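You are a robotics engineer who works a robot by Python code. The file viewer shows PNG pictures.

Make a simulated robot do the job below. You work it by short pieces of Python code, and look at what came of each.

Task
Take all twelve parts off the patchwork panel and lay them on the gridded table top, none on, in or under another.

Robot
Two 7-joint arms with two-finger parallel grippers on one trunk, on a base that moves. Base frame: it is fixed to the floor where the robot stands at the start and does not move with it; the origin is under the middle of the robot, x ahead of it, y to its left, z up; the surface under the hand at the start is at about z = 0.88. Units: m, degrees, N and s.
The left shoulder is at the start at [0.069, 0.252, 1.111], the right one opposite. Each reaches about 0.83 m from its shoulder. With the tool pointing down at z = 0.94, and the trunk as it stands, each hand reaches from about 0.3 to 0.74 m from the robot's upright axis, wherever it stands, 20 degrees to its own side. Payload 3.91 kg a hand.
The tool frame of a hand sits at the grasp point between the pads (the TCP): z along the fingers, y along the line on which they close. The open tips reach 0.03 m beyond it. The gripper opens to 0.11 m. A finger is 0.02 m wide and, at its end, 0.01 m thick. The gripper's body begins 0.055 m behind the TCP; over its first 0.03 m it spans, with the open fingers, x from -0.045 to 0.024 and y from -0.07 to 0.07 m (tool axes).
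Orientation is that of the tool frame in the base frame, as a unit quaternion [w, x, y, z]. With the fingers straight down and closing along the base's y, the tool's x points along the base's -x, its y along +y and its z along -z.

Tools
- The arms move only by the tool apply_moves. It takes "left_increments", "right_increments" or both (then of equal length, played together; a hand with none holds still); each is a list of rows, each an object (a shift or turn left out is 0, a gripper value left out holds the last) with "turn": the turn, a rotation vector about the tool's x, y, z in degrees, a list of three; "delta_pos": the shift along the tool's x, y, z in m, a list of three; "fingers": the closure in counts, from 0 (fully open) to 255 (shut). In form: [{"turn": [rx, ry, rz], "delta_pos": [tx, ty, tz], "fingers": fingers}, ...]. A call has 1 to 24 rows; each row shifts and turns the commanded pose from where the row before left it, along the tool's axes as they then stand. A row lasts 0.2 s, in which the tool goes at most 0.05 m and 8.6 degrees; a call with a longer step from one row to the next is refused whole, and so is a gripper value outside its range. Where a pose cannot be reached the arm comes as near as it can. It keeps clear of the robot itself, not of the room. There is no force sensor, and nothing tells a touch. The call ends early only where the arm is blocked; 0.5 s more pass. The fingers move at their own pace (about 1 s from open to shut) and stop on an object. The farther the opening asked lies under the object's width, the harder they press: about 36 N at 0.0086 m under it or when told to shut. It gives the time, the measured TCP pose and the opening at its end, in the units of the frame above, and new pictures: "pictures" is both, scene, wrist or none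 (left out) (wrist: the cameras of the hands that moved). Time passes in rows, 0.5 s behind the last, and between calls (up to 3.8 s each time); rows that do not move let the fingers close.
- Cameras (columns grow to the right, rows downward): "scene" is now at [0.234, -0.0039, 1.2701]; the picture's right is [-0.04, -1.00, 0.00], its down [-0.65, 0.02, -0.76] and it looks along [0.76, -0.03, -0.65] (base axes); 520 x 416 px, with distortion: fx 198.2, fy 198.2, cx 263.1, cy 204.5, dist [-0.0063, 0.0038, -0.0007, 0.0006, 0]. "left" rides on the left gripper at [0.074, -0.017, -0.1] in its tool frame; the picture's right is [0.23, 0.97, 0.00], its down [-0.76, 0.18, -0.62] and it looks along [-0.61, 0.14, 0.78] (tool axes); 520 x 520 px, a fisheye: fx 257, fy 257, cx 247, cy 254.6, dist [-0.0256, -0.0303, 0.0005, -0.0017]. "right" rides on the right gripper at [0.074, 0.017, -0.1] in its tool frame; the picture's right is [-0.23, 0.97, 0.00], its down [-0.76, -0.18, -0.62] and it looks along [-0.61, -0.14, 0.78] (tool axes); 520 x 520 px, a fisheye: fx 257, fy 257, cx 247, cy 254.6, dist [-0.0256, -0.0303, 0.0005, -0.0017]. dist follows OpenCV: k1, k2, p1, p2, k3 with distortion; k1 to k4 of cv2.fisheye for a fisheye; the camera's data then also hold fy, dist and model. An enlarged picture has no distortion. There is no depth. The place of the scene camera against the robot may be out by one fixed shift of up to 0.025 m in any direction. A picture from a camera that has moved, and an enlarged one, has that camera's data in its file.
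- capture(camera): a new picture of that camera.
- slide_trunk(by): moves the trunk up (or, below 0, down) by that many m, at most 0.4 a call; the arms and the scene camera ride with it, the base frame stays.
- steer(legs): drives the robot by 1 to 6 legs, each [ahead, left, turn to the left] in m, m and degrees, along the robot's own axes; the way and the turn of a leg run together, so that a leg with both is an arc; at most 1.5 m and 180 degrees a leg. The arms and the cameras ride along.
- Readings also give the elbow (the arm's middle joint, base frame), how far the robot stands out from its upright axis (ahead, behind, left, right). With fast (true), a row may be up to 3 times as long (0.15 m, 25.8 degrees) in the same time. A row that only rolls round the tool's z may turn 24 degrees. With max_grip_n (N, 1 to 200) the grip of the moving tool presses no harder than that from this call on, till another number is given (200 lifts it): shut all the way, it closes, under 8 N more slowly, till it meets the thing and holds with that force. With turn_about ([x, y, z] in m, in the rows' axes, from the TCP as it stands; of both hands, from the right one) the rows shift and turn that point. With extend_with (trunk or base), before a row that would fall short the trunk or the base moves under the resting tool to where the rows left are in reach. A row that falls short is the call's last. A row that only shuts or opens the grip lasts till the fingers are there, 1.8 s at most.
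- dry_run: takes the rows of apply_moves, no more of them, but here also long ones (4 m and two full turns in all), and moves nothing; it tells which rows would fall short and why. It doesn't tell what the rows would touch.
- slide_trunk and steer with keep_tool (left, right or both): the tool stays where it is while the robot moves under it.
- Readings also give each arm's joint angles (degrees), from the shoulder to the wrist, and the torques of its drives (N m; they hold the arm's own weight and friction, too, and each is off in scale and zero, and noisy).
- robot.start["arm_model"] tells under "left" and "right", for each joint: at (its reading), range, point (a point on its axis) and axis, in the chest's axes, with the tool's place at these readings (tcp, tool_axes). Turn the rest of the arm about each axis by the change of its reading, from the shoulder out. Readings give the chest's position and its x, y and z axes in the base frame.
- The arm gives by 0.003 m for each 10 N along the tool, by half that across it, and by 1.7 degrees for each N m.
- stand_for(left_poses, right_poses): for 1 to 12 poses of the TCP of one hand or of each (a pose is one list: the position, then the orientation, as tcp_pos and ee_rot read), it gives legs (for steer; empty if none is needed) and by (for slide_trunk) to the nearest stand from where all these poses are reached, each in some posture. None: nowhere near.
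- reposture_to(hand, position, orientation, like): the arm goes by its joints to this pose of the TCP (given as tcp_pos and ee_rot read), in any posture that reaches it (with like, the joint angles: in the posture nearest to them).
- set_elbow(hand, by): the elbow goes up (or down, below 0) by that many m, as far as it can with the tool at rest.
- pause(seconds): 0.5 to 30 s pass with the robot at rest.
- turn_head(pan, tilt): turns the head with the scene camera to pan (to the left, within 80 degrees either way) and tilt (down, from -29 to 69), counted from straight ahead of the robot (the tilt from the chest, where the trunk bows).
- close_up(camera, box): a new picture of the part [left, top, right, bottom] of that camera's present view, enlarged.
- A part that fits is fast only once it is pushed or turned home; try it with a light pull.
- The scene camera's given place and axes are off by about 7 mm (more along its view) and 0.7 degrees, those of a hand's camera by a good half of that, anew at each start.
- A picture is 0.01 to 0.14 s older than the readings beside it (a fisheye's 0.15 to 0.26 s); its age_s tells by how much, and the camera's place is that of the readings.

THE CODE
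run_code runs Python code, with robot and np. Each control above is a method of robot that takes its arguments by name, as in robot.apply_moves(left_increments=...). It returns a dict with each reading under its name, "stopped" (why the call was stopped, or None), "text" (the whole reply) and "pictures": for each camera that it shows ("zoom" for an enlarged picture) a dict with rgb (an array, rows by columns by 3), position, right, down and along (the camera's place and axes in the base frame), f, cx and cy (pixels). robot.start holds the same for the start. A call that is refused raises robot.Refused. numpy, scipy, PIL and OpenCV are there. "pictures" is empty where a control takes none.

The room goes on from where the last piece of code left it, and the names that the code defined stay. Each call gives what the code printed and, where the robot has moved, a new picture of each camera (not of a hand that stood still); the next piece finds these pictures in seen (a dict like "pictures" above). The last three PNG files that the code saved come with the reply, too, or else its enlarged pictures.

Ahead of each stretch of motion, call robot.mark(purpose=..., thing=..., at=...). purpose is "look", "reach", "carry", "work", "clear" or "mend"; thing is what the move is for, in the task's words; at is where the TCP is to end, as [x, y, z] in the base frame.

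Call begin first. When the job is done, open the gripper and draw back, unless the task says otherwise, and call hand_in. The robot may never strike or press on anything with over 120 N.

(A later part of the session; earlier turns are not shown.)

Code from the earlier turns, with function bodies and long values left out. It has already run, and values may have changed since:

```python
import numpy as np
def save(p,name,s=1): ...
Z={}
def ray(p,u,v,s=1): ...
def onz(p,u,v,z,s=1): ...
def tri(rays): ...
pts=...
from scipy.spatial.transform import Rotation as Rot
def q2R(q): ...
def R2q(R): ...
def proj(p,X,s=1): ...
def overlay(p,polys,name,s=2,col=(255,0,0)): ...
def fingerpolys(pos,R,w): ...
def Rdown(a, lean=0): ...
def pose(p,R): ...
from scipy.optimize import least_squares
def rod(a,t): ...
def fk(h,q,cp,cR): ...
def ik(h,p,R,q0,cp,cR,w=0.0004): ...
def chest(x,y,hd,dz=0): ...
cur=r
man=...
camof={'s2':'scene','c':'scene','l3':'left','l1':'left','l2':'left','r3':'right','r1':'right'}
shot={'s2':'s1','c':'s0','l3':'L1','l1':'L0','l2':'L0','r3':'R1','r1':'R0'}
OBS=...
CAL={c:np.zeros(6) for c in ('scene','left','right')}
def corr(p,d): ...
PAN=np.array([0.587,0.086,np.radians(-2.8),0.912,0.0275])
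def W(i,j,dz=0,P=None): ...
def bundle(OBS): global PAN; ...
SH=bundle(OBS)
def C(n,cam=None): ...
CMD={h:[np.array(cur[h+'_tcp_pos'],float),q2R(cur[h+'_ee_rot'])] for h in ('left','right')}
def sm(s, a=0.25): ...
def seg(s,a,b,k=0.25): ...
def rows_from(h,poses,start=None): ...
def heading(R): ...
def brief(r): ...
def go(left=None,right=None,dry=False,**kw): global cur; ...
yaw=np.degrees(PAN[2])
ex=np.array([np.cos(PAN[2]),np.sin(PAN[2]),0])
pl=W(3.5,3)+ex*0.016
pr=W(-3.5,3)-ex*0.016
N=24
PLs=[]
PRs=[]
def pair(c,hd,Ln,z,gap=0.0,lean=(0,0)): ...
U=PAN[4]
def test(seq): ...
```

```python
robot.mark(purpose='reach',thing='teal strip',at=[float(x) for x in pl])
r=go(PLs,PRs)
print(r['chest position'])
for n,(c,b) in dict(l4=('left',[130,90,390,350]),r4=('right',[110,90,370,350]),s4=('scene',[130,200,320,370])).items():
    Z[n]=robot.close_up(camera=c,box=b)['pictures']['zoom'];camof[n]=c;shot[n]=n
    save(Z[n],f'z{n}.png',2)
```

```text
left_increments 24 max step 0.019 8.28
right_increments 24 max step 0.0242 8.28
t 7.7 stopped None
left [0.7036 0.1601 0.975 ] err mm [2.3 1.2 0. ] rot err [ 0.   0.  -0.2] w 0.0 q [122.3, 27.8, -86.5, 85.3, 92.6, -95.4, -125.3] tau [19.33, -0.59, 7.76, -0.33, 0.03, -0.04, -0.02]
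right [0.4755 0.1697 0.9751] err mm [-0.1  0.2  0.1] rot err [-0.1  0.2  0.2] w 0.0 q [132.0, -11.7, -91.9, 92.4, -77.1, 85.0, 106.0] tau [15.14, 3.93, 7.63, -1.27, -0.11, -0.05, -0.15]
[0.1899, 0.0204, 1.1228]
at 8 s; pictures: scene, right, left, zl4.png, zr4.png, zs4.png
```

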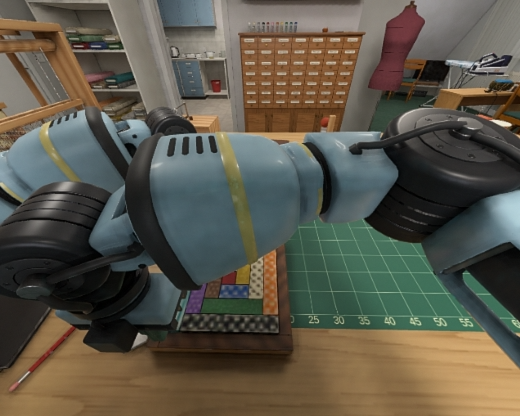

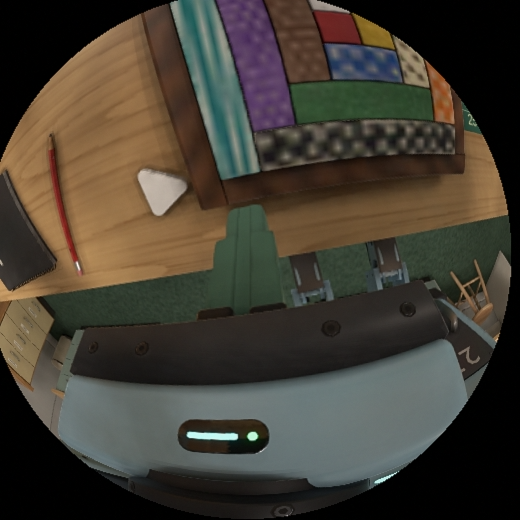

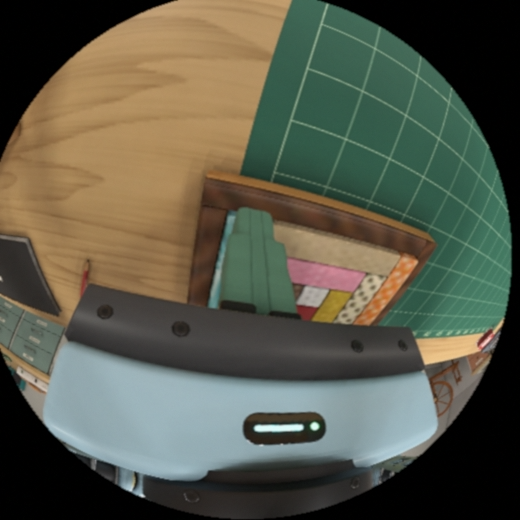

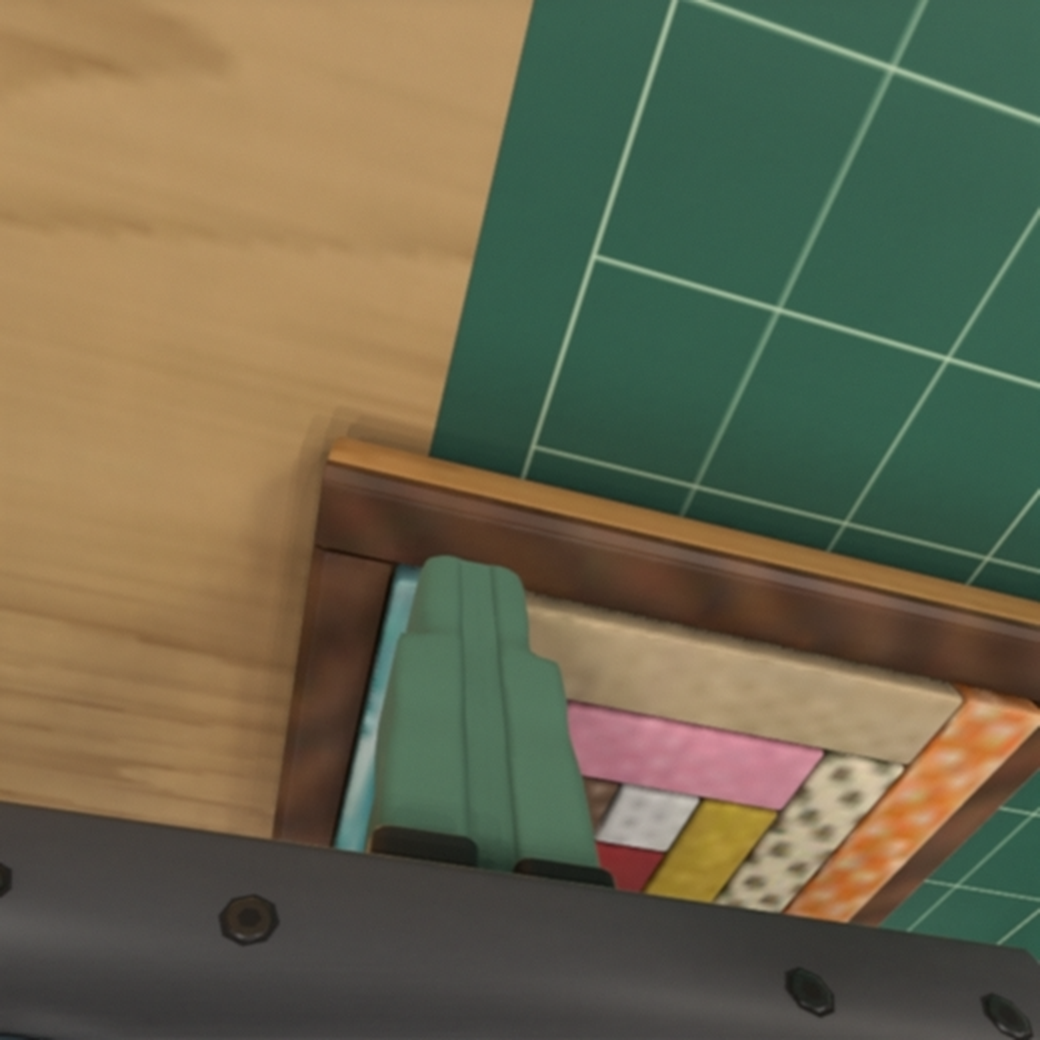

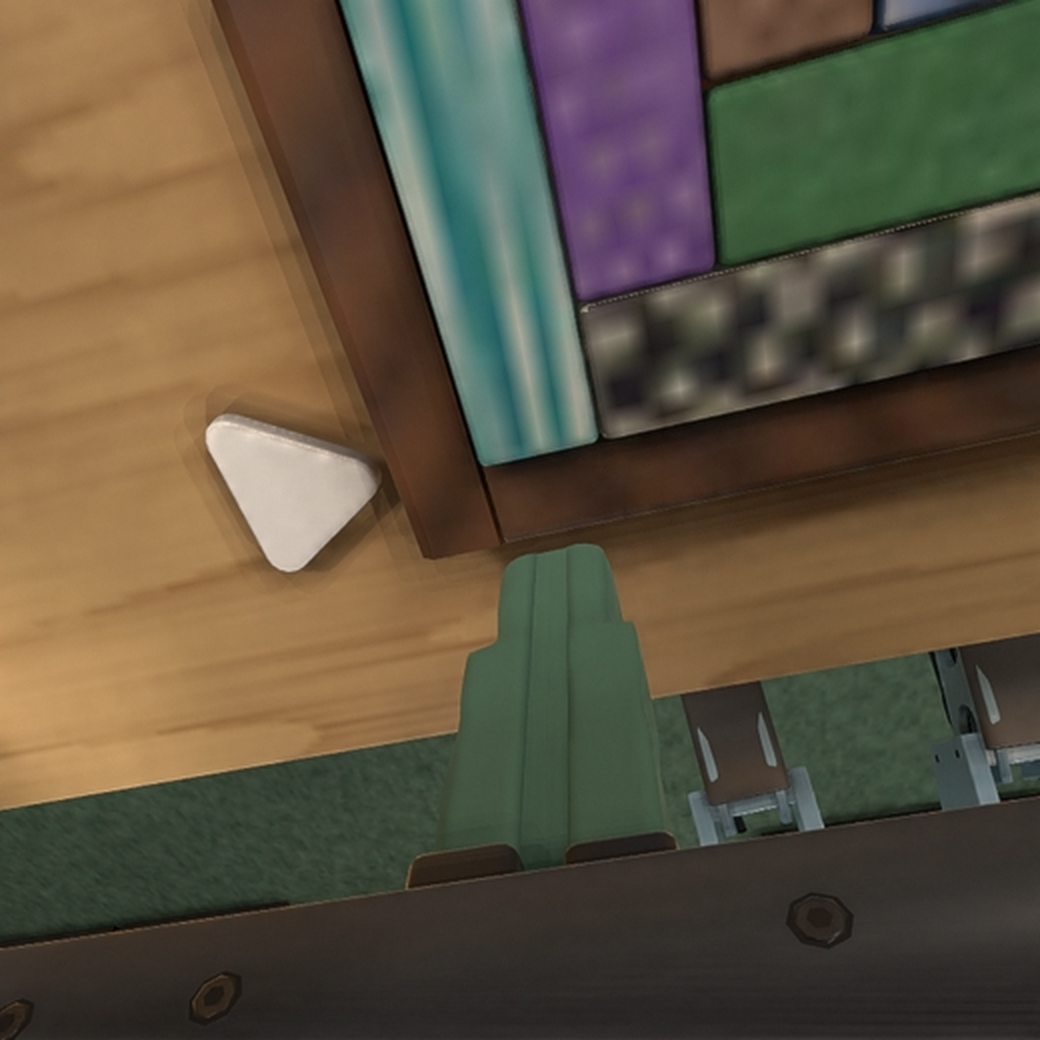

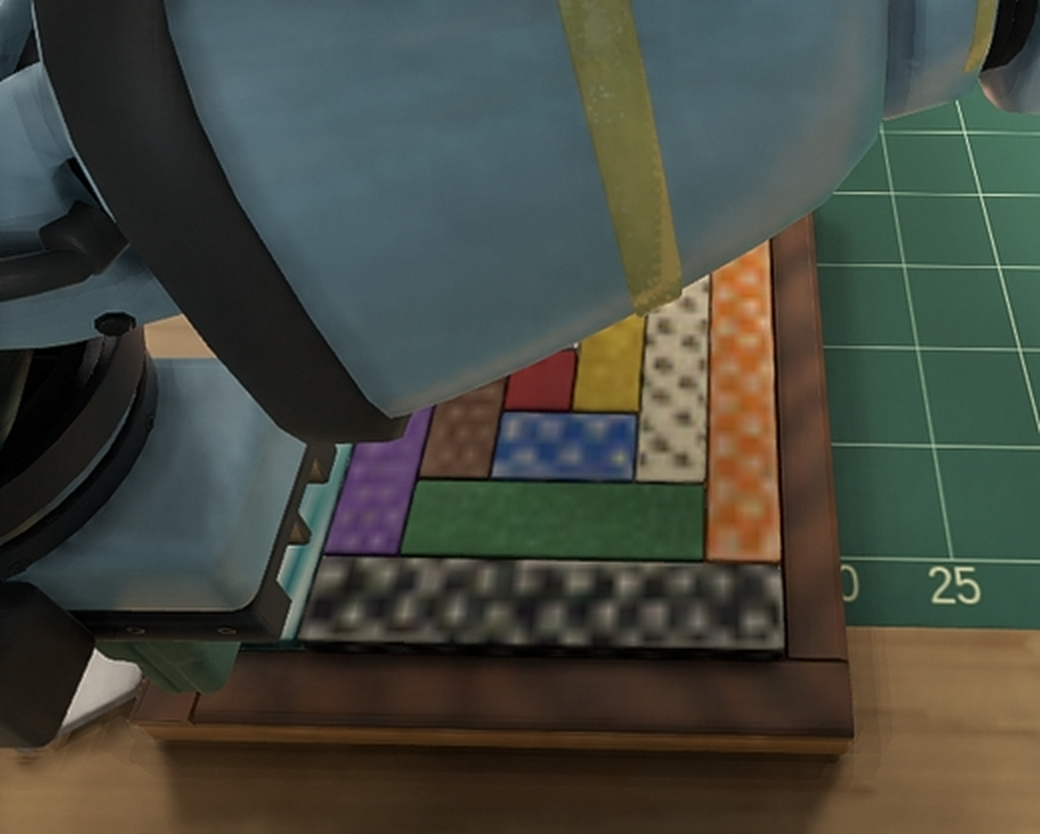

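```python
def addobs(n,v,sig=1.5):
    v=np.array(v,float);OBS.append(dict(p=Z[n],cam=camof[n],shot=shot[n],ij=v[:,:2],uv=v[:,2:],s=2,sig=sig))
addobs('l4',[(2.5,-1.5,823,750),(2.5,-2.5,904,766),(1.5,-1.5,779,811),(1.5,-.5,701,798),(1.5,.5,619,784),(3.5,-2.5,965,697),(3.5,3.5,393,580)],2)
addobs('r4',[(-3.5,3.5,480,468),(-3.5,2.5,601,441),(-2.5,2.5,581,305),(-2.5,1.5,720,268),(-1.5,1.5,705,86),(-1.5,.5,877,35)],2)
SH=bundle(OBS)
STR=dict(teal=(-3.5,3.5,2.5,3.5),black=(-3.5,-2.5,-3.5,2.5),orange=(-2.5,3.5,-3.5,-2.5),tan=(2.5,3.5,-2.5,2.5),purple=(-2.5,2.5,1.5,2.5),green=(-2.5,-1.5,-2.5,1.5),cream=(-1.5,2.5,-2.5,-1.5),pink=(1.5,2.5,-1.5,1.5),brown=(-1.5,1.5,.5,1.5),blue=(-1.5,-.5,-1.5,.5),yellow=(-.5,1.5,-1.5,-.5),white=(.5,1.5,-.5,.5))
def rect(k,dz=0):
    a,b,c,d=STR[k];return W([a,a,b,b,a],[c,d,d,c,c],dz)
def show(n,h=None,ks=None,name=None):
    P=[rect(k) for k in (STR if ks is None else ks)]
    if h: P+=fingerpolys(np.array(cur[h+'_tcp_pos']),q2R(cur[h+'_ee_rot']),cur[h+'_width'])
    overlay(C(n),P,name or f'o{n}.png')
show('l4','left');show('r4','right');show('s4','right')
print('rail far-left inner',tri([ray(C('l4'),392,564,2),ray(C('l3'),759,929,2),ray(C('l2'),557,840,2)]))
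print('rail far-left outer',tri([ray(C('l4'),320,547,2),ray(C('l3'),803,937,2),ray(C('l2'),688,857,2),ray(C('s2'),298,96,2),ray(C('r3'),548,983,2)]))
print('rail near join',tri([ray(C('r4'),501,541,2),ray(C('l1'),772,295,2),ray(C('a'),213,575,2)]))
```

```text
PAN [ 0.5842  0.0817 -0.0463  0.9122  0.0278] -2.6551050511070273 sd [0.0005 0.0004 0.0026 0.0023 0.0001] rms 0.8325328206776679
scene [ -3.2333  -9.5902 -11.6399] [ 0.1041  0.0148 -0.0873]
left [-3.278  -2.9225 -2.6713] [-0.0947  0.2615 -0.1506]
right [ 1.4316 -0.029   1.0782] [ 0.3004 -0.3005 -0.214 ]
rail far-left inner (array([0.6882, 0.1755, 0.9078]), [0.9, 0.9, 0.4])
rail far-left outer (array([0.6893, 0.1944, 0.9063]), [1.3, 0.4, 1.3, 0.9, 1.3])
rail near join (array([0.471 , 0.1859, 0.9079]), [0.3, 0.3, 0.2])
at 8 s; pictures: ol4.png, or4.png, os4.png
```

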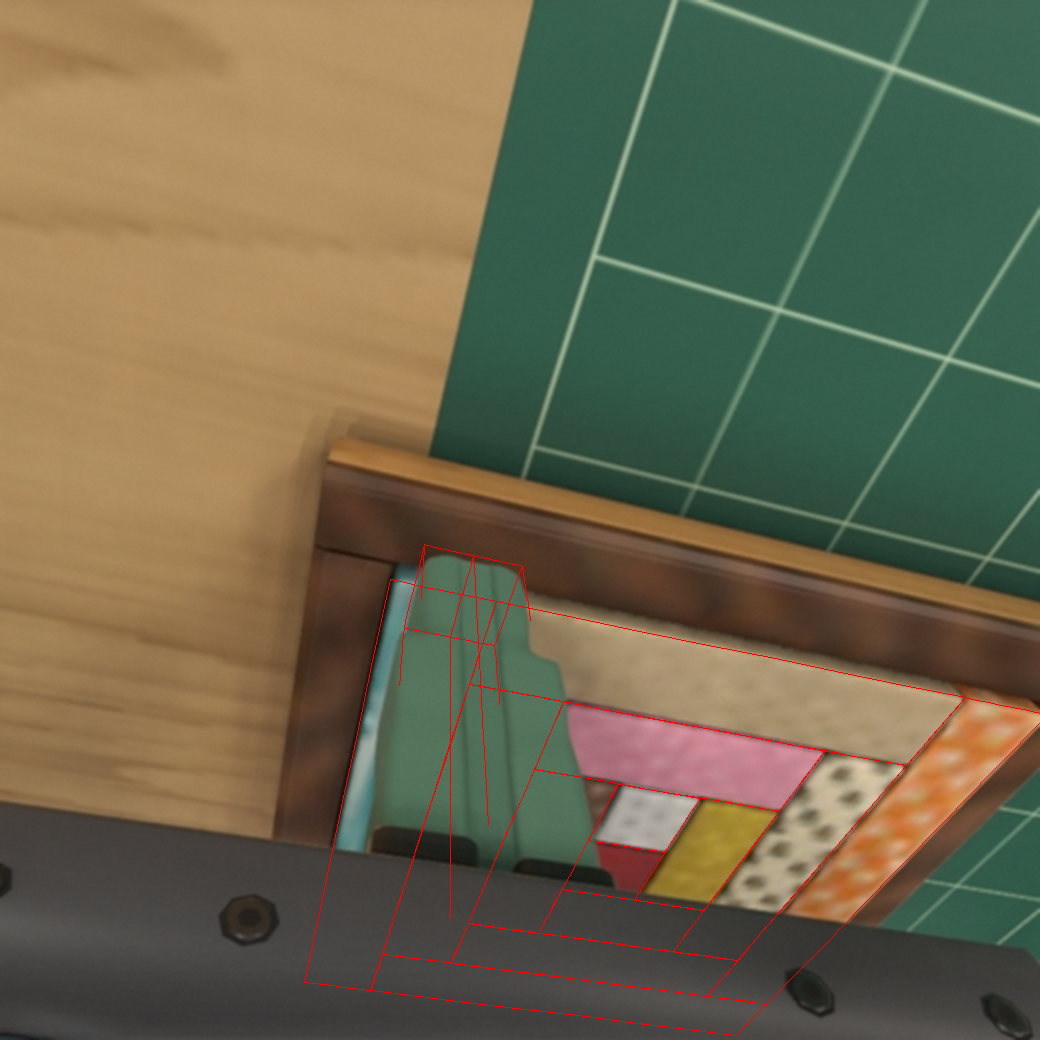

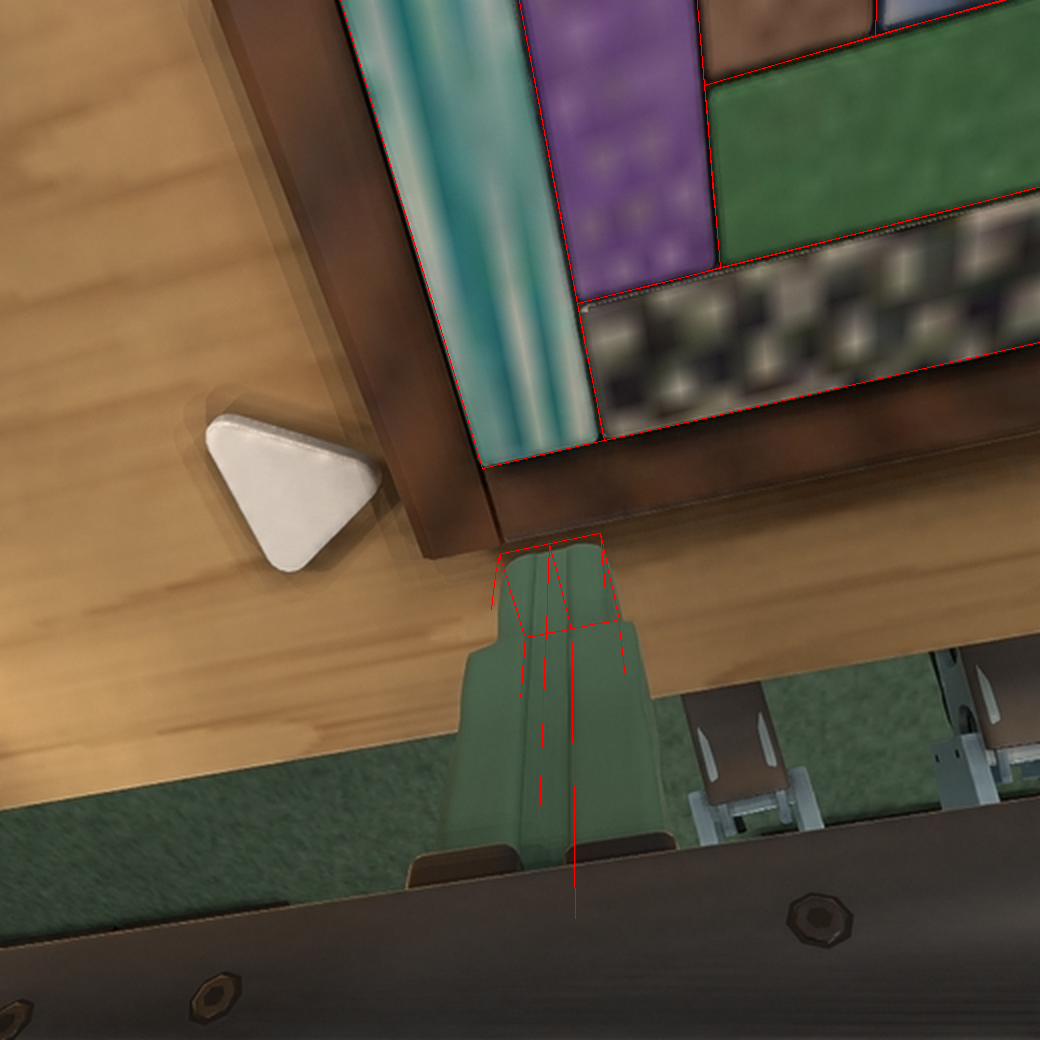

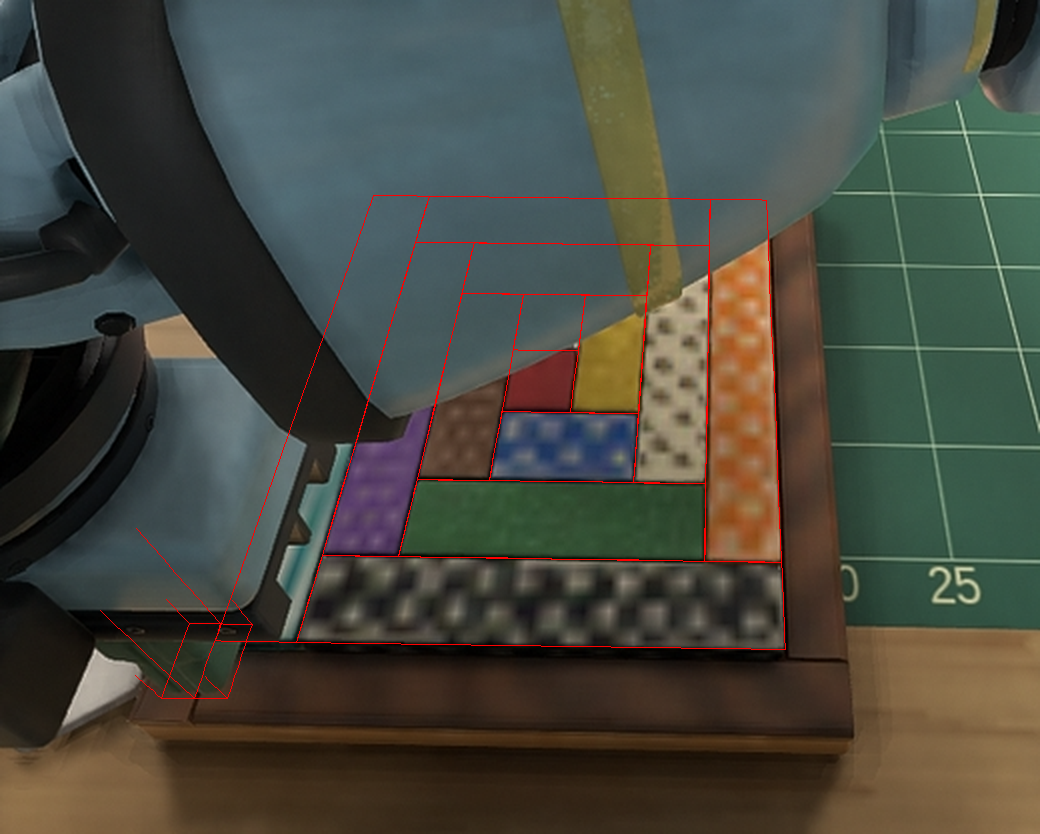

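```python
def sync(hs=('left','right')):
    for h in hs: CMD[h]=[np.array(cur[h+'_tcp_pos'],float),q2R(cur[h+'_ee_rot'])]
sync()
yaw=np.degrees(PAN[2]);U=PAN[4];ex=np.array([np.cos(PAN[2]),np.sin(PAN[2]),0]);ey=np.array([-ex[1],ex[0],0])
def line(h,tgt,N,f=None,a=0.3):
    p0,R0=CMD[h];rv=Rot.from_matrix(R0.T@tgt[1]).as_rotvec();out=[]
    for k in range(1,N+1):
        s=float(sm(k/N,a));out.append((p0+(np.array(tgt[0])-p0)*s,R0@Rot.from_rotvec(rv*s).as_matrix(),f))
    return out
A,B=pair(W(0,3),yaw,7*U,0.9362,gap=0.003)
robot.mark(purpose='reach',thing='teal strip',at=[float(x) for x in A[0]])
r=go(line('left',A,5),line('right',B,5))
def snap(tag,boxes=None):
    boxes=boxes or dict(left=[170,130,330,290],right=[165,130,325,290])
    for c,b in boxes.items():
        n=c[0]+tag;Z[n]=robot.close_up(camera=c,box=b)['pictures']['zoom'];camof[n]=c;shot[n]=n
        save(Z[n],f'z{n}.png',2)
snap('5')
```

```text
left_increments 5 max step 0.0112 0.06
right_increments 5 max step 0.0111 0.08
t 9.2 stopped None
left [0.6975 0.1604 0.9366] err mm [-0.9  0.4  0.4] rot err [0.  0.  0.5] w 0.0 q [118.5, 28.8, -87.5, 87.7, 89.6, -92.3, -123.5] tau [18.68, -0.51, 7.74, -0.09, -0.03, 0.05, -0.06]
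right [0.4781 0.1688 0.9362] err mm [ 0.4 -1.5  0. ] rot err [-0.1 -0.5 -0.2] w 0.0 q [128.9, -12.0, -95.9, 93.2, -80.8, 81.8, 107.2] tau [14.79, 3.62, 7.53, -1.03, -0.2, -0.1, -0.07]
at 9 s; pictures: scene, right, left, zl5.png, zr5.png
```

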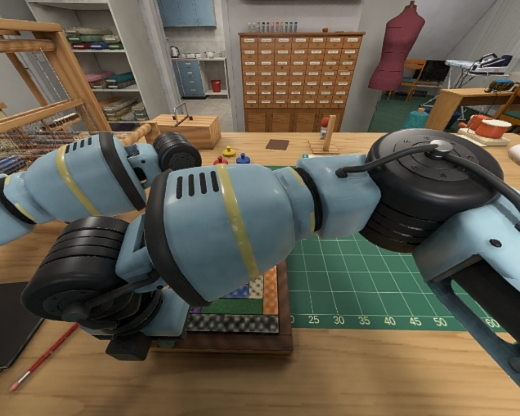

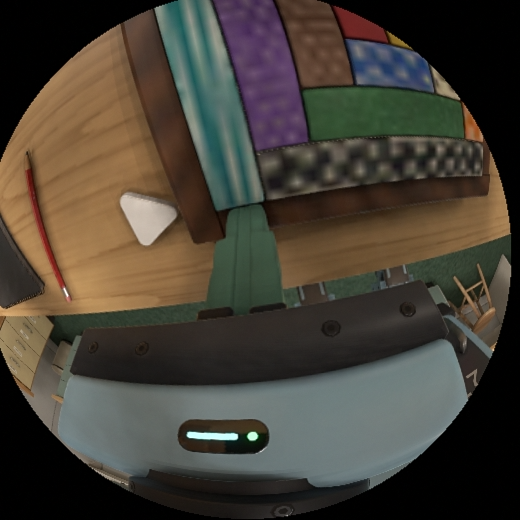

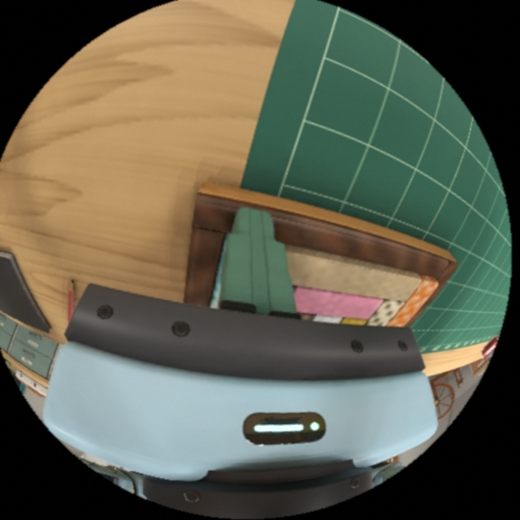

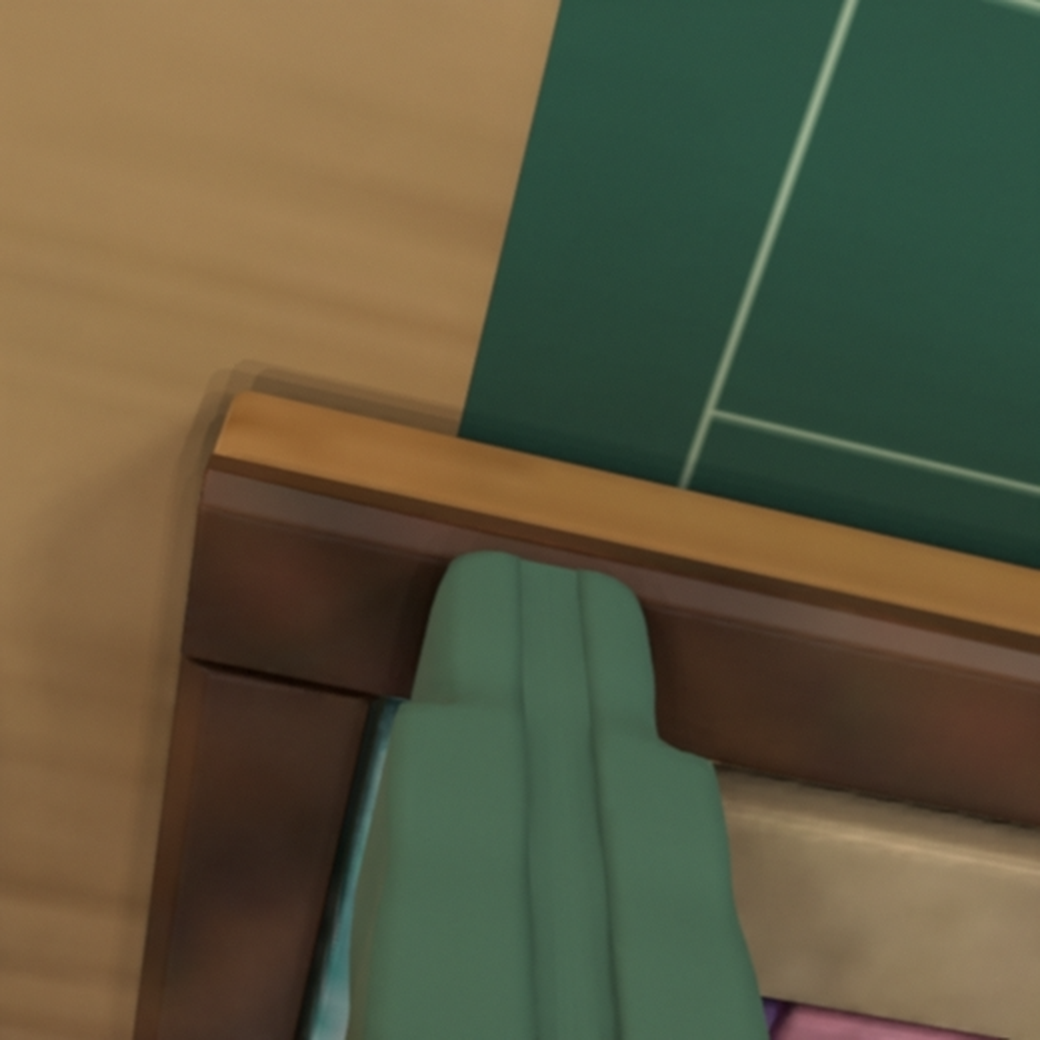

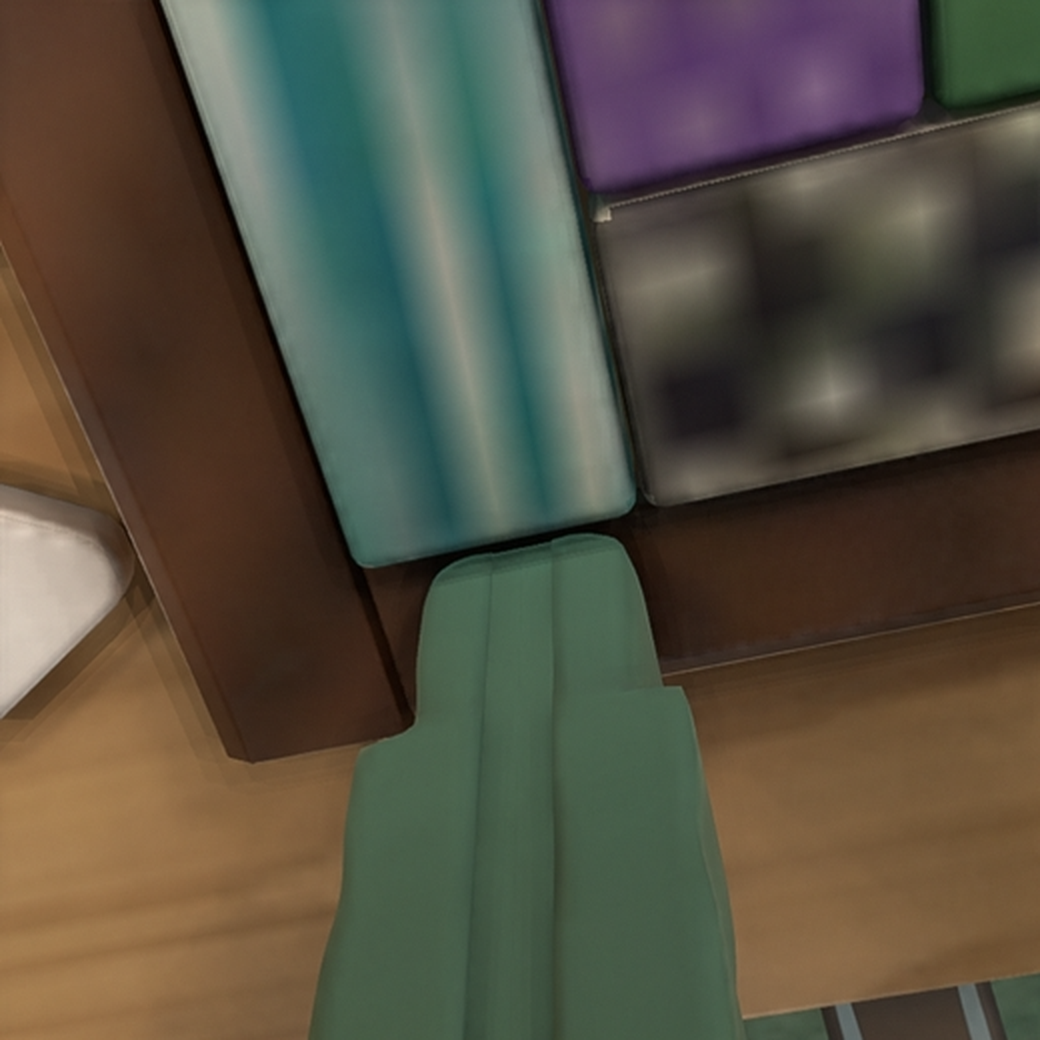

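```python
def jac(h,r):
    q=np.array(r[h+'_joint angles']);cp=np.array(r['chest position']);cR=np.array(r['chest axes']).T
    p,R,_=fk(h,q,cp,cR);t=p+R[:,2]*0.028;J=[]
    for i in range(7):
        q2=q.copy();q2[i]+=0.1;p2,R2,_=fk(h,q2,cp,cR);J.append((p2+R2[:,2]*0.028-t)/np.radians(0.1))
    return np.array(J)
def force(h,r,r0):
    J=jac(h,r);dt=np.array(r[h+'_joint torques'])-np.array(r0[h+'_joint torques'])
    w=np.array([1,1.5,2,2,5,5,5.])
    return np.round(np.linalg.lstsq(J*w[:,None],dt*w,rcond=None)[0],1)   # force the hand exerts
r0=cur
c=W(0,3)+ey*0.001
A,B=pair(c,yaw,7*U,0.9342,gap=0.002);A2,B2=pair(c,yaw,7*U,0.9342,gap=-0.004)
robot.mark(purpose='reach',thing='teal strip',at=[float(x) for x in A2[0]])
def chain(h,steps):
    keep=CMD[h];out=[]
    for s_ in steps:
        out+=line(h,*s_);CMD[h]=[out[-1][0],out[-1][1]]
    CMD[h]=keep;return out
r=go(chain('left',[(A,1),(A2,3)]),chain('right',[(B,1),(B2,3)]))
for h in CMD: print(h,force(h,r,r0))
snap('6')
```

```text
left_increments 4 max step 0.0029 0.0
right_increments 4 max step 0.0029 0.0
t 10.2 stopped None
left [0.6949 0.1609 0.9362] err mm [ 3.5 -0.5  2. ] rot err [-0.1 -1.1  0.6] w 0.0 q [118.4, 29.6, -87.4, 89.5, 88.8, -91.9, -122.5] tau [14.6, -0.98, 5.56, 3.57, 2.71, -1.73, -0.01]
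right [0.4805 0.1698 0.936 ] err mm [-4.2 -1.1  1.8] rot err [0.  0.6 0. ] w 0.0 q [128.5, -11.9, -95.8, 92.3, -80.2, 81.7, 105.8] tau [15.73, 6.94, 6.4, -3.85, -3.1, -0.14, -0.17]
left [-15.    1.1  -1.6]
right [11.5  3.3 -3. ]
at 10 s; pictures: scene, zl6.png, zr6.png
```

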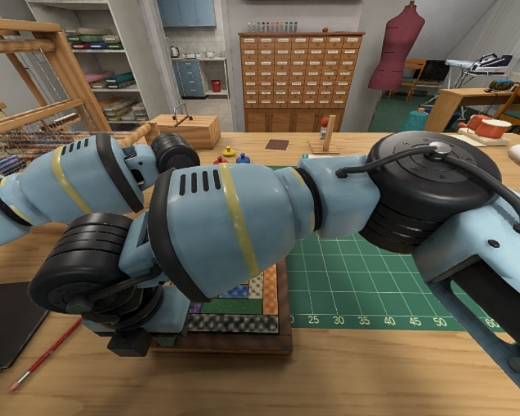

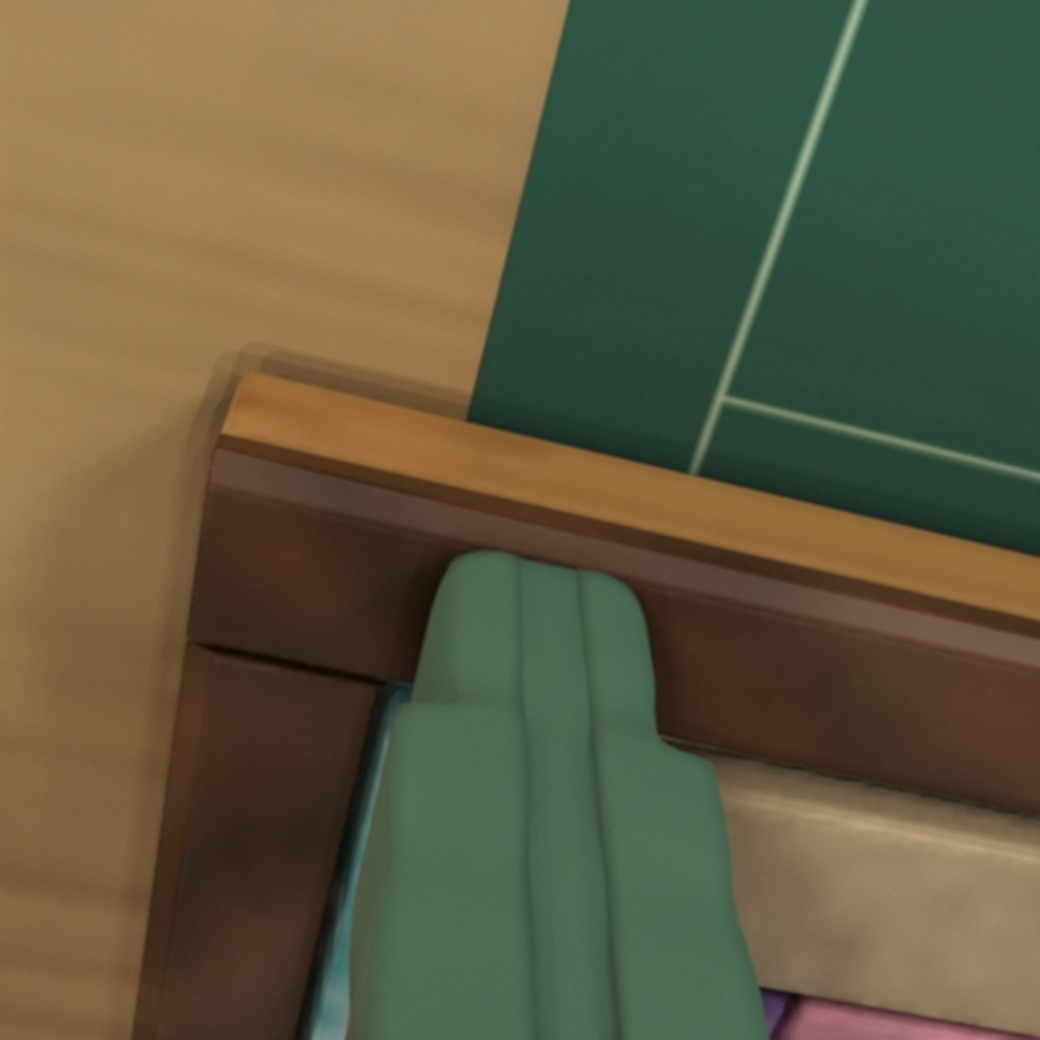

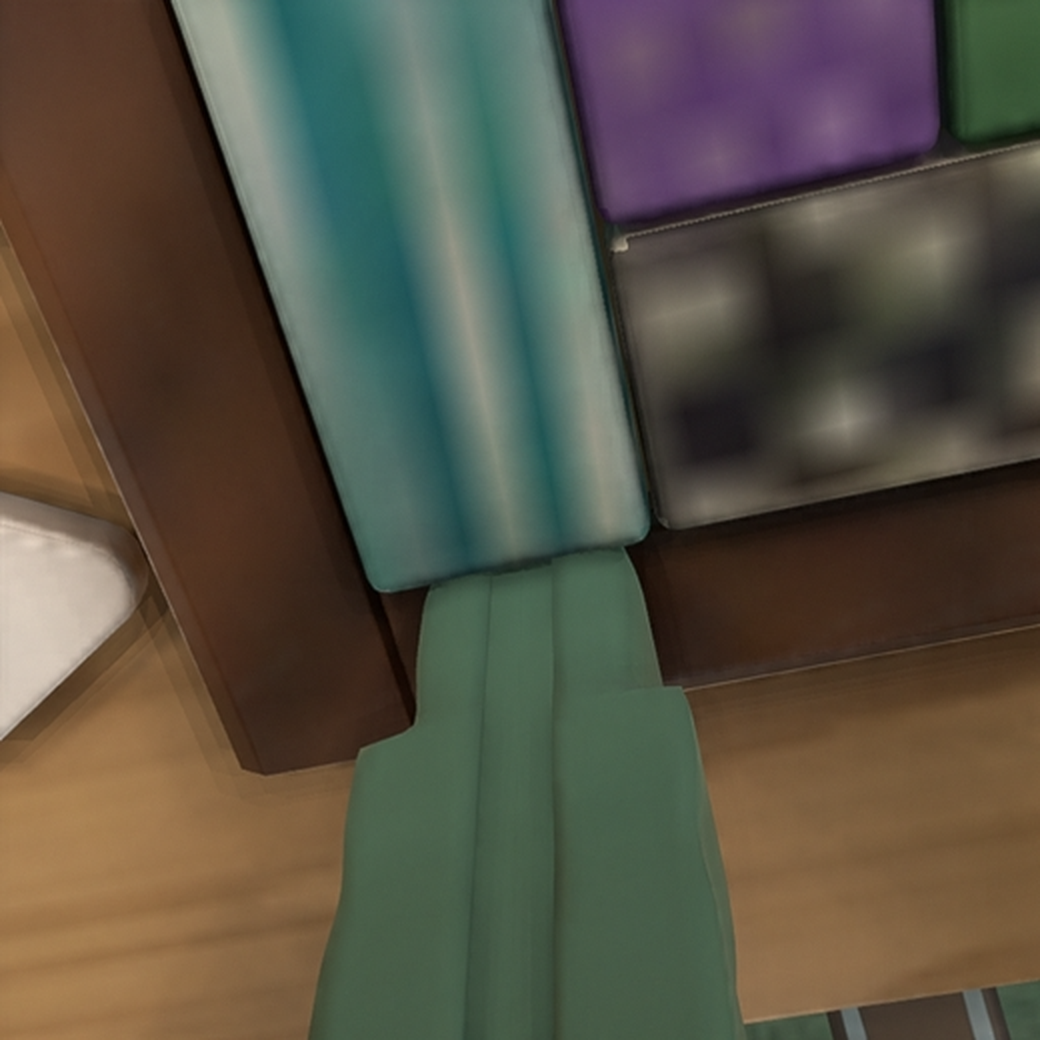

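```python
A3,B3=pair(c,yaw,7*U,0.966,gap=-0.004)
robot.mark(purpose='carry',thing='teal strip',at=[float(x) for x in A3[0]])
r=go(line('left',A3,6),line('right',B3,6),pictures='both')
for h in CMD: print(h,force(h,r,r0))
snap('7')
```

```text
left_increments 6 max step 0.0076 0.0
right_increments 6 max step 0.0076 0.0
t 11.9 stopped None
left [0.693  0.1595 0.9655] err mm [ 1.6 -1.9 -0.5] rot err [-0.  -1.   0.6] w 0.0 q [120.7, 29.3, -85.6, 89.2, 90.7, -94.8, -122.3] tau [16.98, -1.12, 6.65, 2.55, 2.25, -1.3, -0.03]
right [0.4799 0.1707 0.9652] err mm [-4.8 -0.2 -0.8] rot err [0.4 0.8 0. ] w 0.0 q [130.7, -11.6, -92.8, 91.9, -77.7, 84.0, 105.2] tau [17.0, 9.1, 6.49, -4.08, -2.95, 0.94, -0.14]
left [-12.    0.6   0.3]
right [12.5 -1.9  1.8]
at 12 s; pictures: scene, right, left, zl7.png, zr7.png
```

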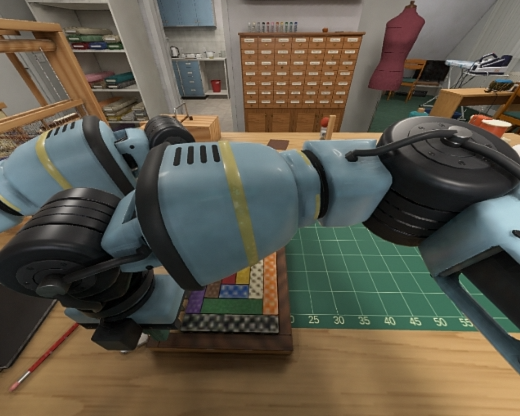

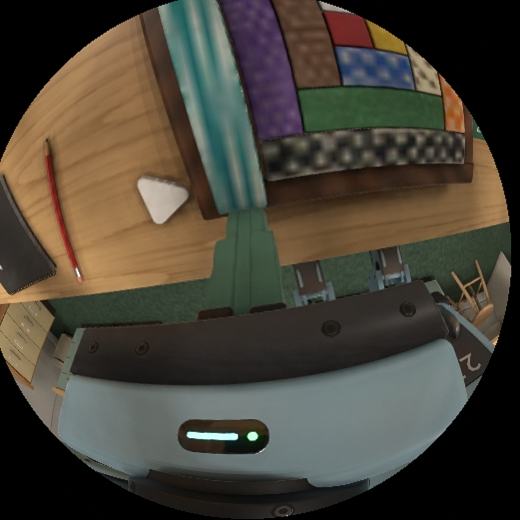

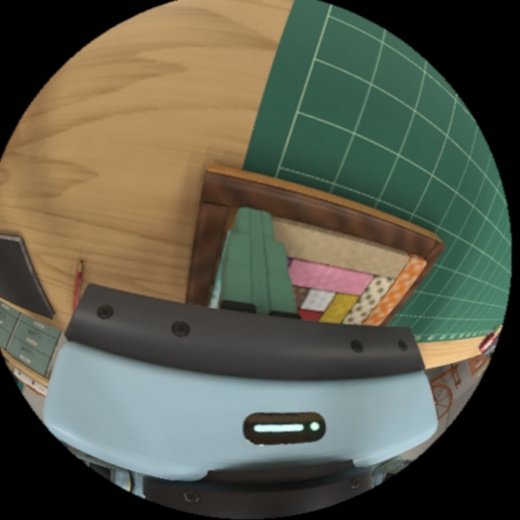

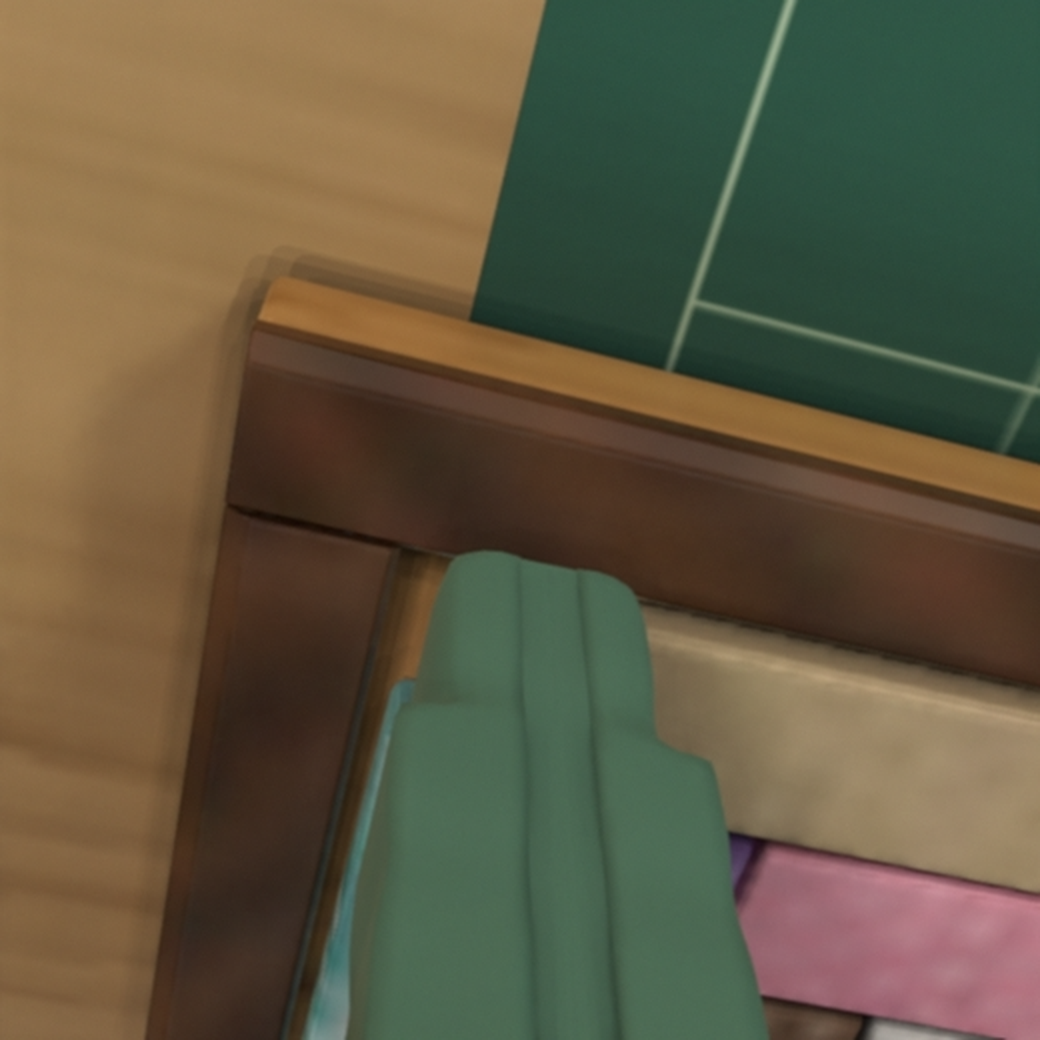

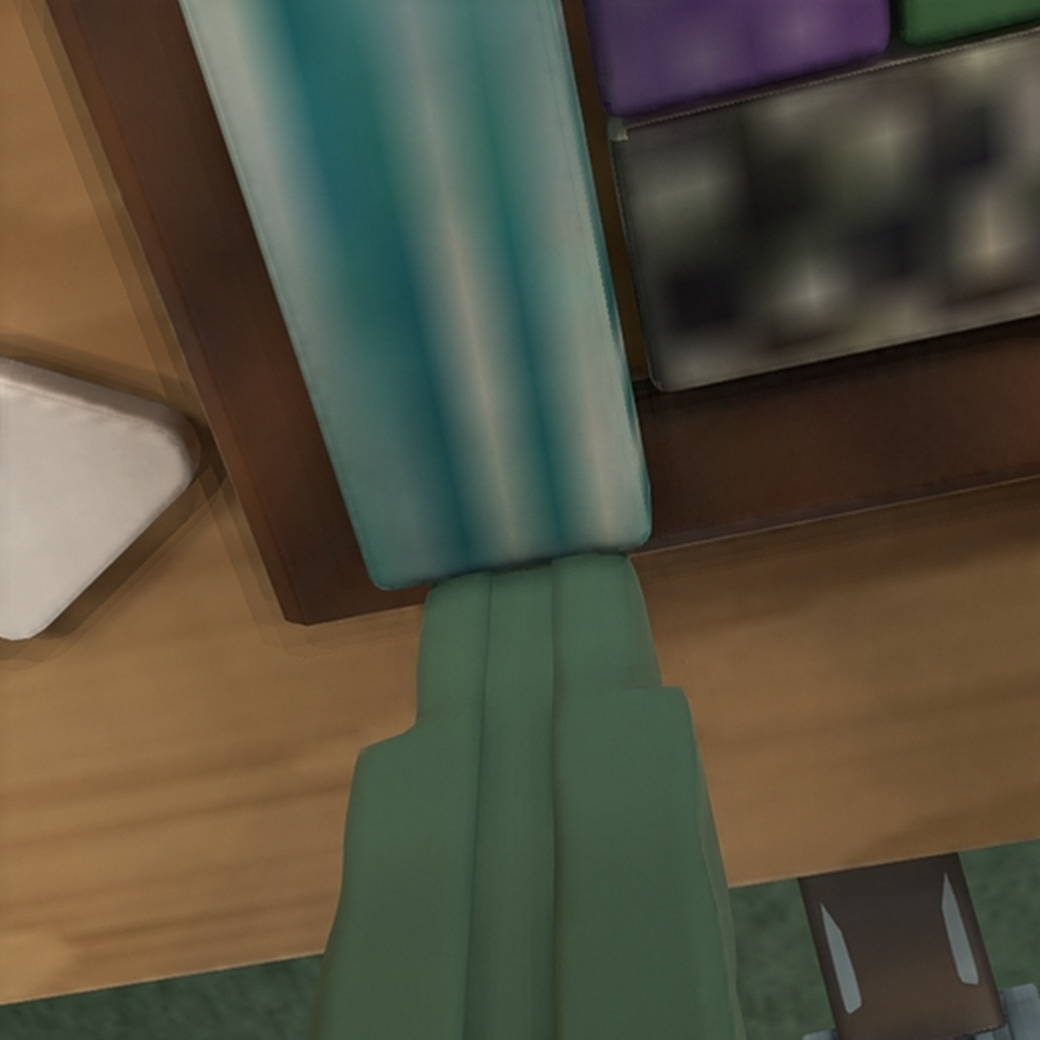

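```python
def PW(a,b): return np.array([PAN[0],PAN[1],0])+a*ex+b*ey
print('board top',tri([ray(C('l5'),215,456,2),ray(C('l7'),257,321,2),ray(C('l4'),329,461,2),ray(C('s2'),308,66,2)]))
print('near board top',tri([ray(C('a'),95,603,2),ray(C('l1'),940,301,2),ray(C('s2'),42,779,2)]),'bottom',tri([ray(C('a'),132,658,2),ray(C('l1'),932,226,2),ray(C('r1'),783,288,2),ray(C('s2'),68,792,2)]))
def pairpath(c0,h0,z0,c1,h1,z1,Ln,N,zc,gap=(-0.004,-0.004),up=(0,0.25),mv=(0.1,0.85),dn=(0.72,1),Ln1=None,lean=(0,0)):
    A=[];B=[];c0=np.array(c0)[:2];c1=np.array(c1)[:2];Ln1=Ln if Ln1 is None else Ln1
    for k in range(1,N+1):
        s=k/N;m=seg(s,*mv,0.35)
        z=z0+(zc-z0)*seg(s,*up,0.4)+(z1-zc)*seg(s,*dn,0.4)
        a,b=pair(c0+(c1-c0)*m,h0+(h1-h0)*m,Ln+(Ln1-Ln)*m,z,gap=gap[0]+(gap[1]-gap[0])*m,lean=lean);A.append(a);B.append(b)
    return A,B
ct=PW(-0.04,-0.155-3.5*U)
A,B=pairpath(c,yaw,0.966,ct,yaw+90,0.9155,7*U,22,0.968,mv=(0,0.82),dn=(0.7,1))
for a,b in zip(A,B): print(a[0],b[0])
r=go(A,B,dry=True)
```

```text
board top (array([0.7086, 0.1945, 0.9016]), [0.6, 1.0, 1.5, 2.8])
near board top (array([0.4699, 0.2058, 0.9021]), [0.8, 1.0, 1.7]) bottom (array([0.4712, 0.2065, 0.8827]), [0.8, 0.5, 0.6, 1.1])
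[0.6911 0.1602 0.9661] [0.4843 0.1676 0.9661]
[0.69   0.1567 0.9666] [0.4831 0.1575 0.9666]
[0.688  0.1509 0.9672] [0.4814 0.1407 0.9672]
[0.6848 0.1427 0.9677] [0.4794 0.1172 0.9677]
[0.6797 0.1321 0.968 ] [0.4777 0.0872 0.968 ]
[0.6723 0.1188 0.968 ] [0.4769 0.0507 0.968 ]
[0.6622 0.1031 0.968 ] [0.4775 0.0097 0.968 ]
[0.6504 0.0865 0.968 ] [ 0.4799 -0.0308  0.968 ]
[0.637  0.0688 0.968 ] [ 0.4837 -0.0702  0.968 ]
[0.6223 0.0499 0.968 ] [ 0.489  -0.1083  0.968 ]
[0.6064 0.0295 0.968 ] [ 0.4954 -0.1451  0.968 ]
[0.5896 0.0077 0.968 ] [ 0.5028 -0.1801  0.968 ]
[ 0.5742 -0.0129  0.968 ] [ 0.5099 -0.2096  0.968 ]
[ 0.5612 -0.0308  0.968 ] [ 0.5161 -0.2327  0.968 ]
[ 0.5509 -0.0454  0.968 ] [ 0.5211 -0.2501  0.968 ]
[ 0.5434 -0.0562  0.9671] [ 0.5247 -0.2623  0.9671]
[ 0.5389 -0.0629  0.9616] [ 0.5269 -0.2695  0.9616]
[ 0.5373 -0.0653  0.951 ] [ 0.5277 -0.272   0.951 ]
[ 0.5373 -0.0653  0.9378] [ 0.5277 -0.272   0.9378]
[ 0.5373 -0.0653  0.9255] [ 0.5277 -0.272   0.9255]
[ 0.5373 -0.0653  0.918 ] [ 0.5277 -0.272   0.918 ]
[ 0.5373 -0.0653  0.9155] [ 0.5277 -0.272   0.9155]
left_increments 22 max step 0.0275 7.68
right_increments 22 max step 0.041 7.68
every row is in reach
at 12 s; pictures: scene
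```

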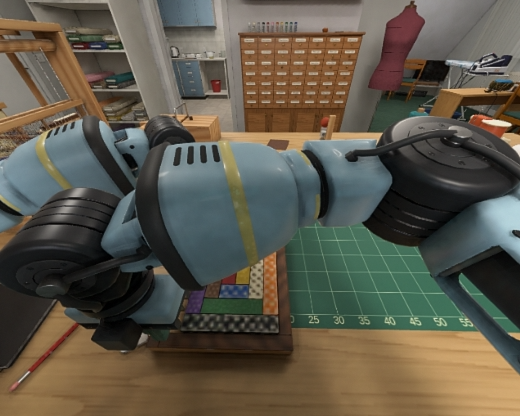

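```python
A,B=pairpath(c,yaw,0.966,ct,yaw+90,0.9155,7*U,24,0.966,mv=(0,0.84),dn=(0.72,1))
robot.mark(purpose='carry',thing='teal strip',at=[float(x) for x in A[-1][0]])
r=go(A,B,pictures='both')
snap('8')
```

```text
left_increments 24 max step 0.0242 6.87
right_increments 24 max step 0.0368 6.87
t 17.0 stopped None
left [ 0.538  -0.0633  0.9166] err mm [0.7 2.  1.1] rot err [ 1.1 -0.4  0.5] w 0.0 q [120.3, -0.2, -92.3, 95.9, 90.9, -88.8, 3.7] tau [14.27, -3.37, 9.18, 0.68, 0.08, 2.27, 0.01]
right [ 0.5282 -0.2773  0.917 ] err mm [ 0.5 -5.3  1.5] rot err [-0.7 -0.1 -0.5] w 0.0 q [121.3, 68.9, -93.8, 130.7, -90.7, 88.8, -25.0] tau [9.59, -3.41, 6.69, 1.27, 1.18, -2.9, -0.11]
at 17 s; pictures: scene, right, left, zl8.png, zr8.png
```

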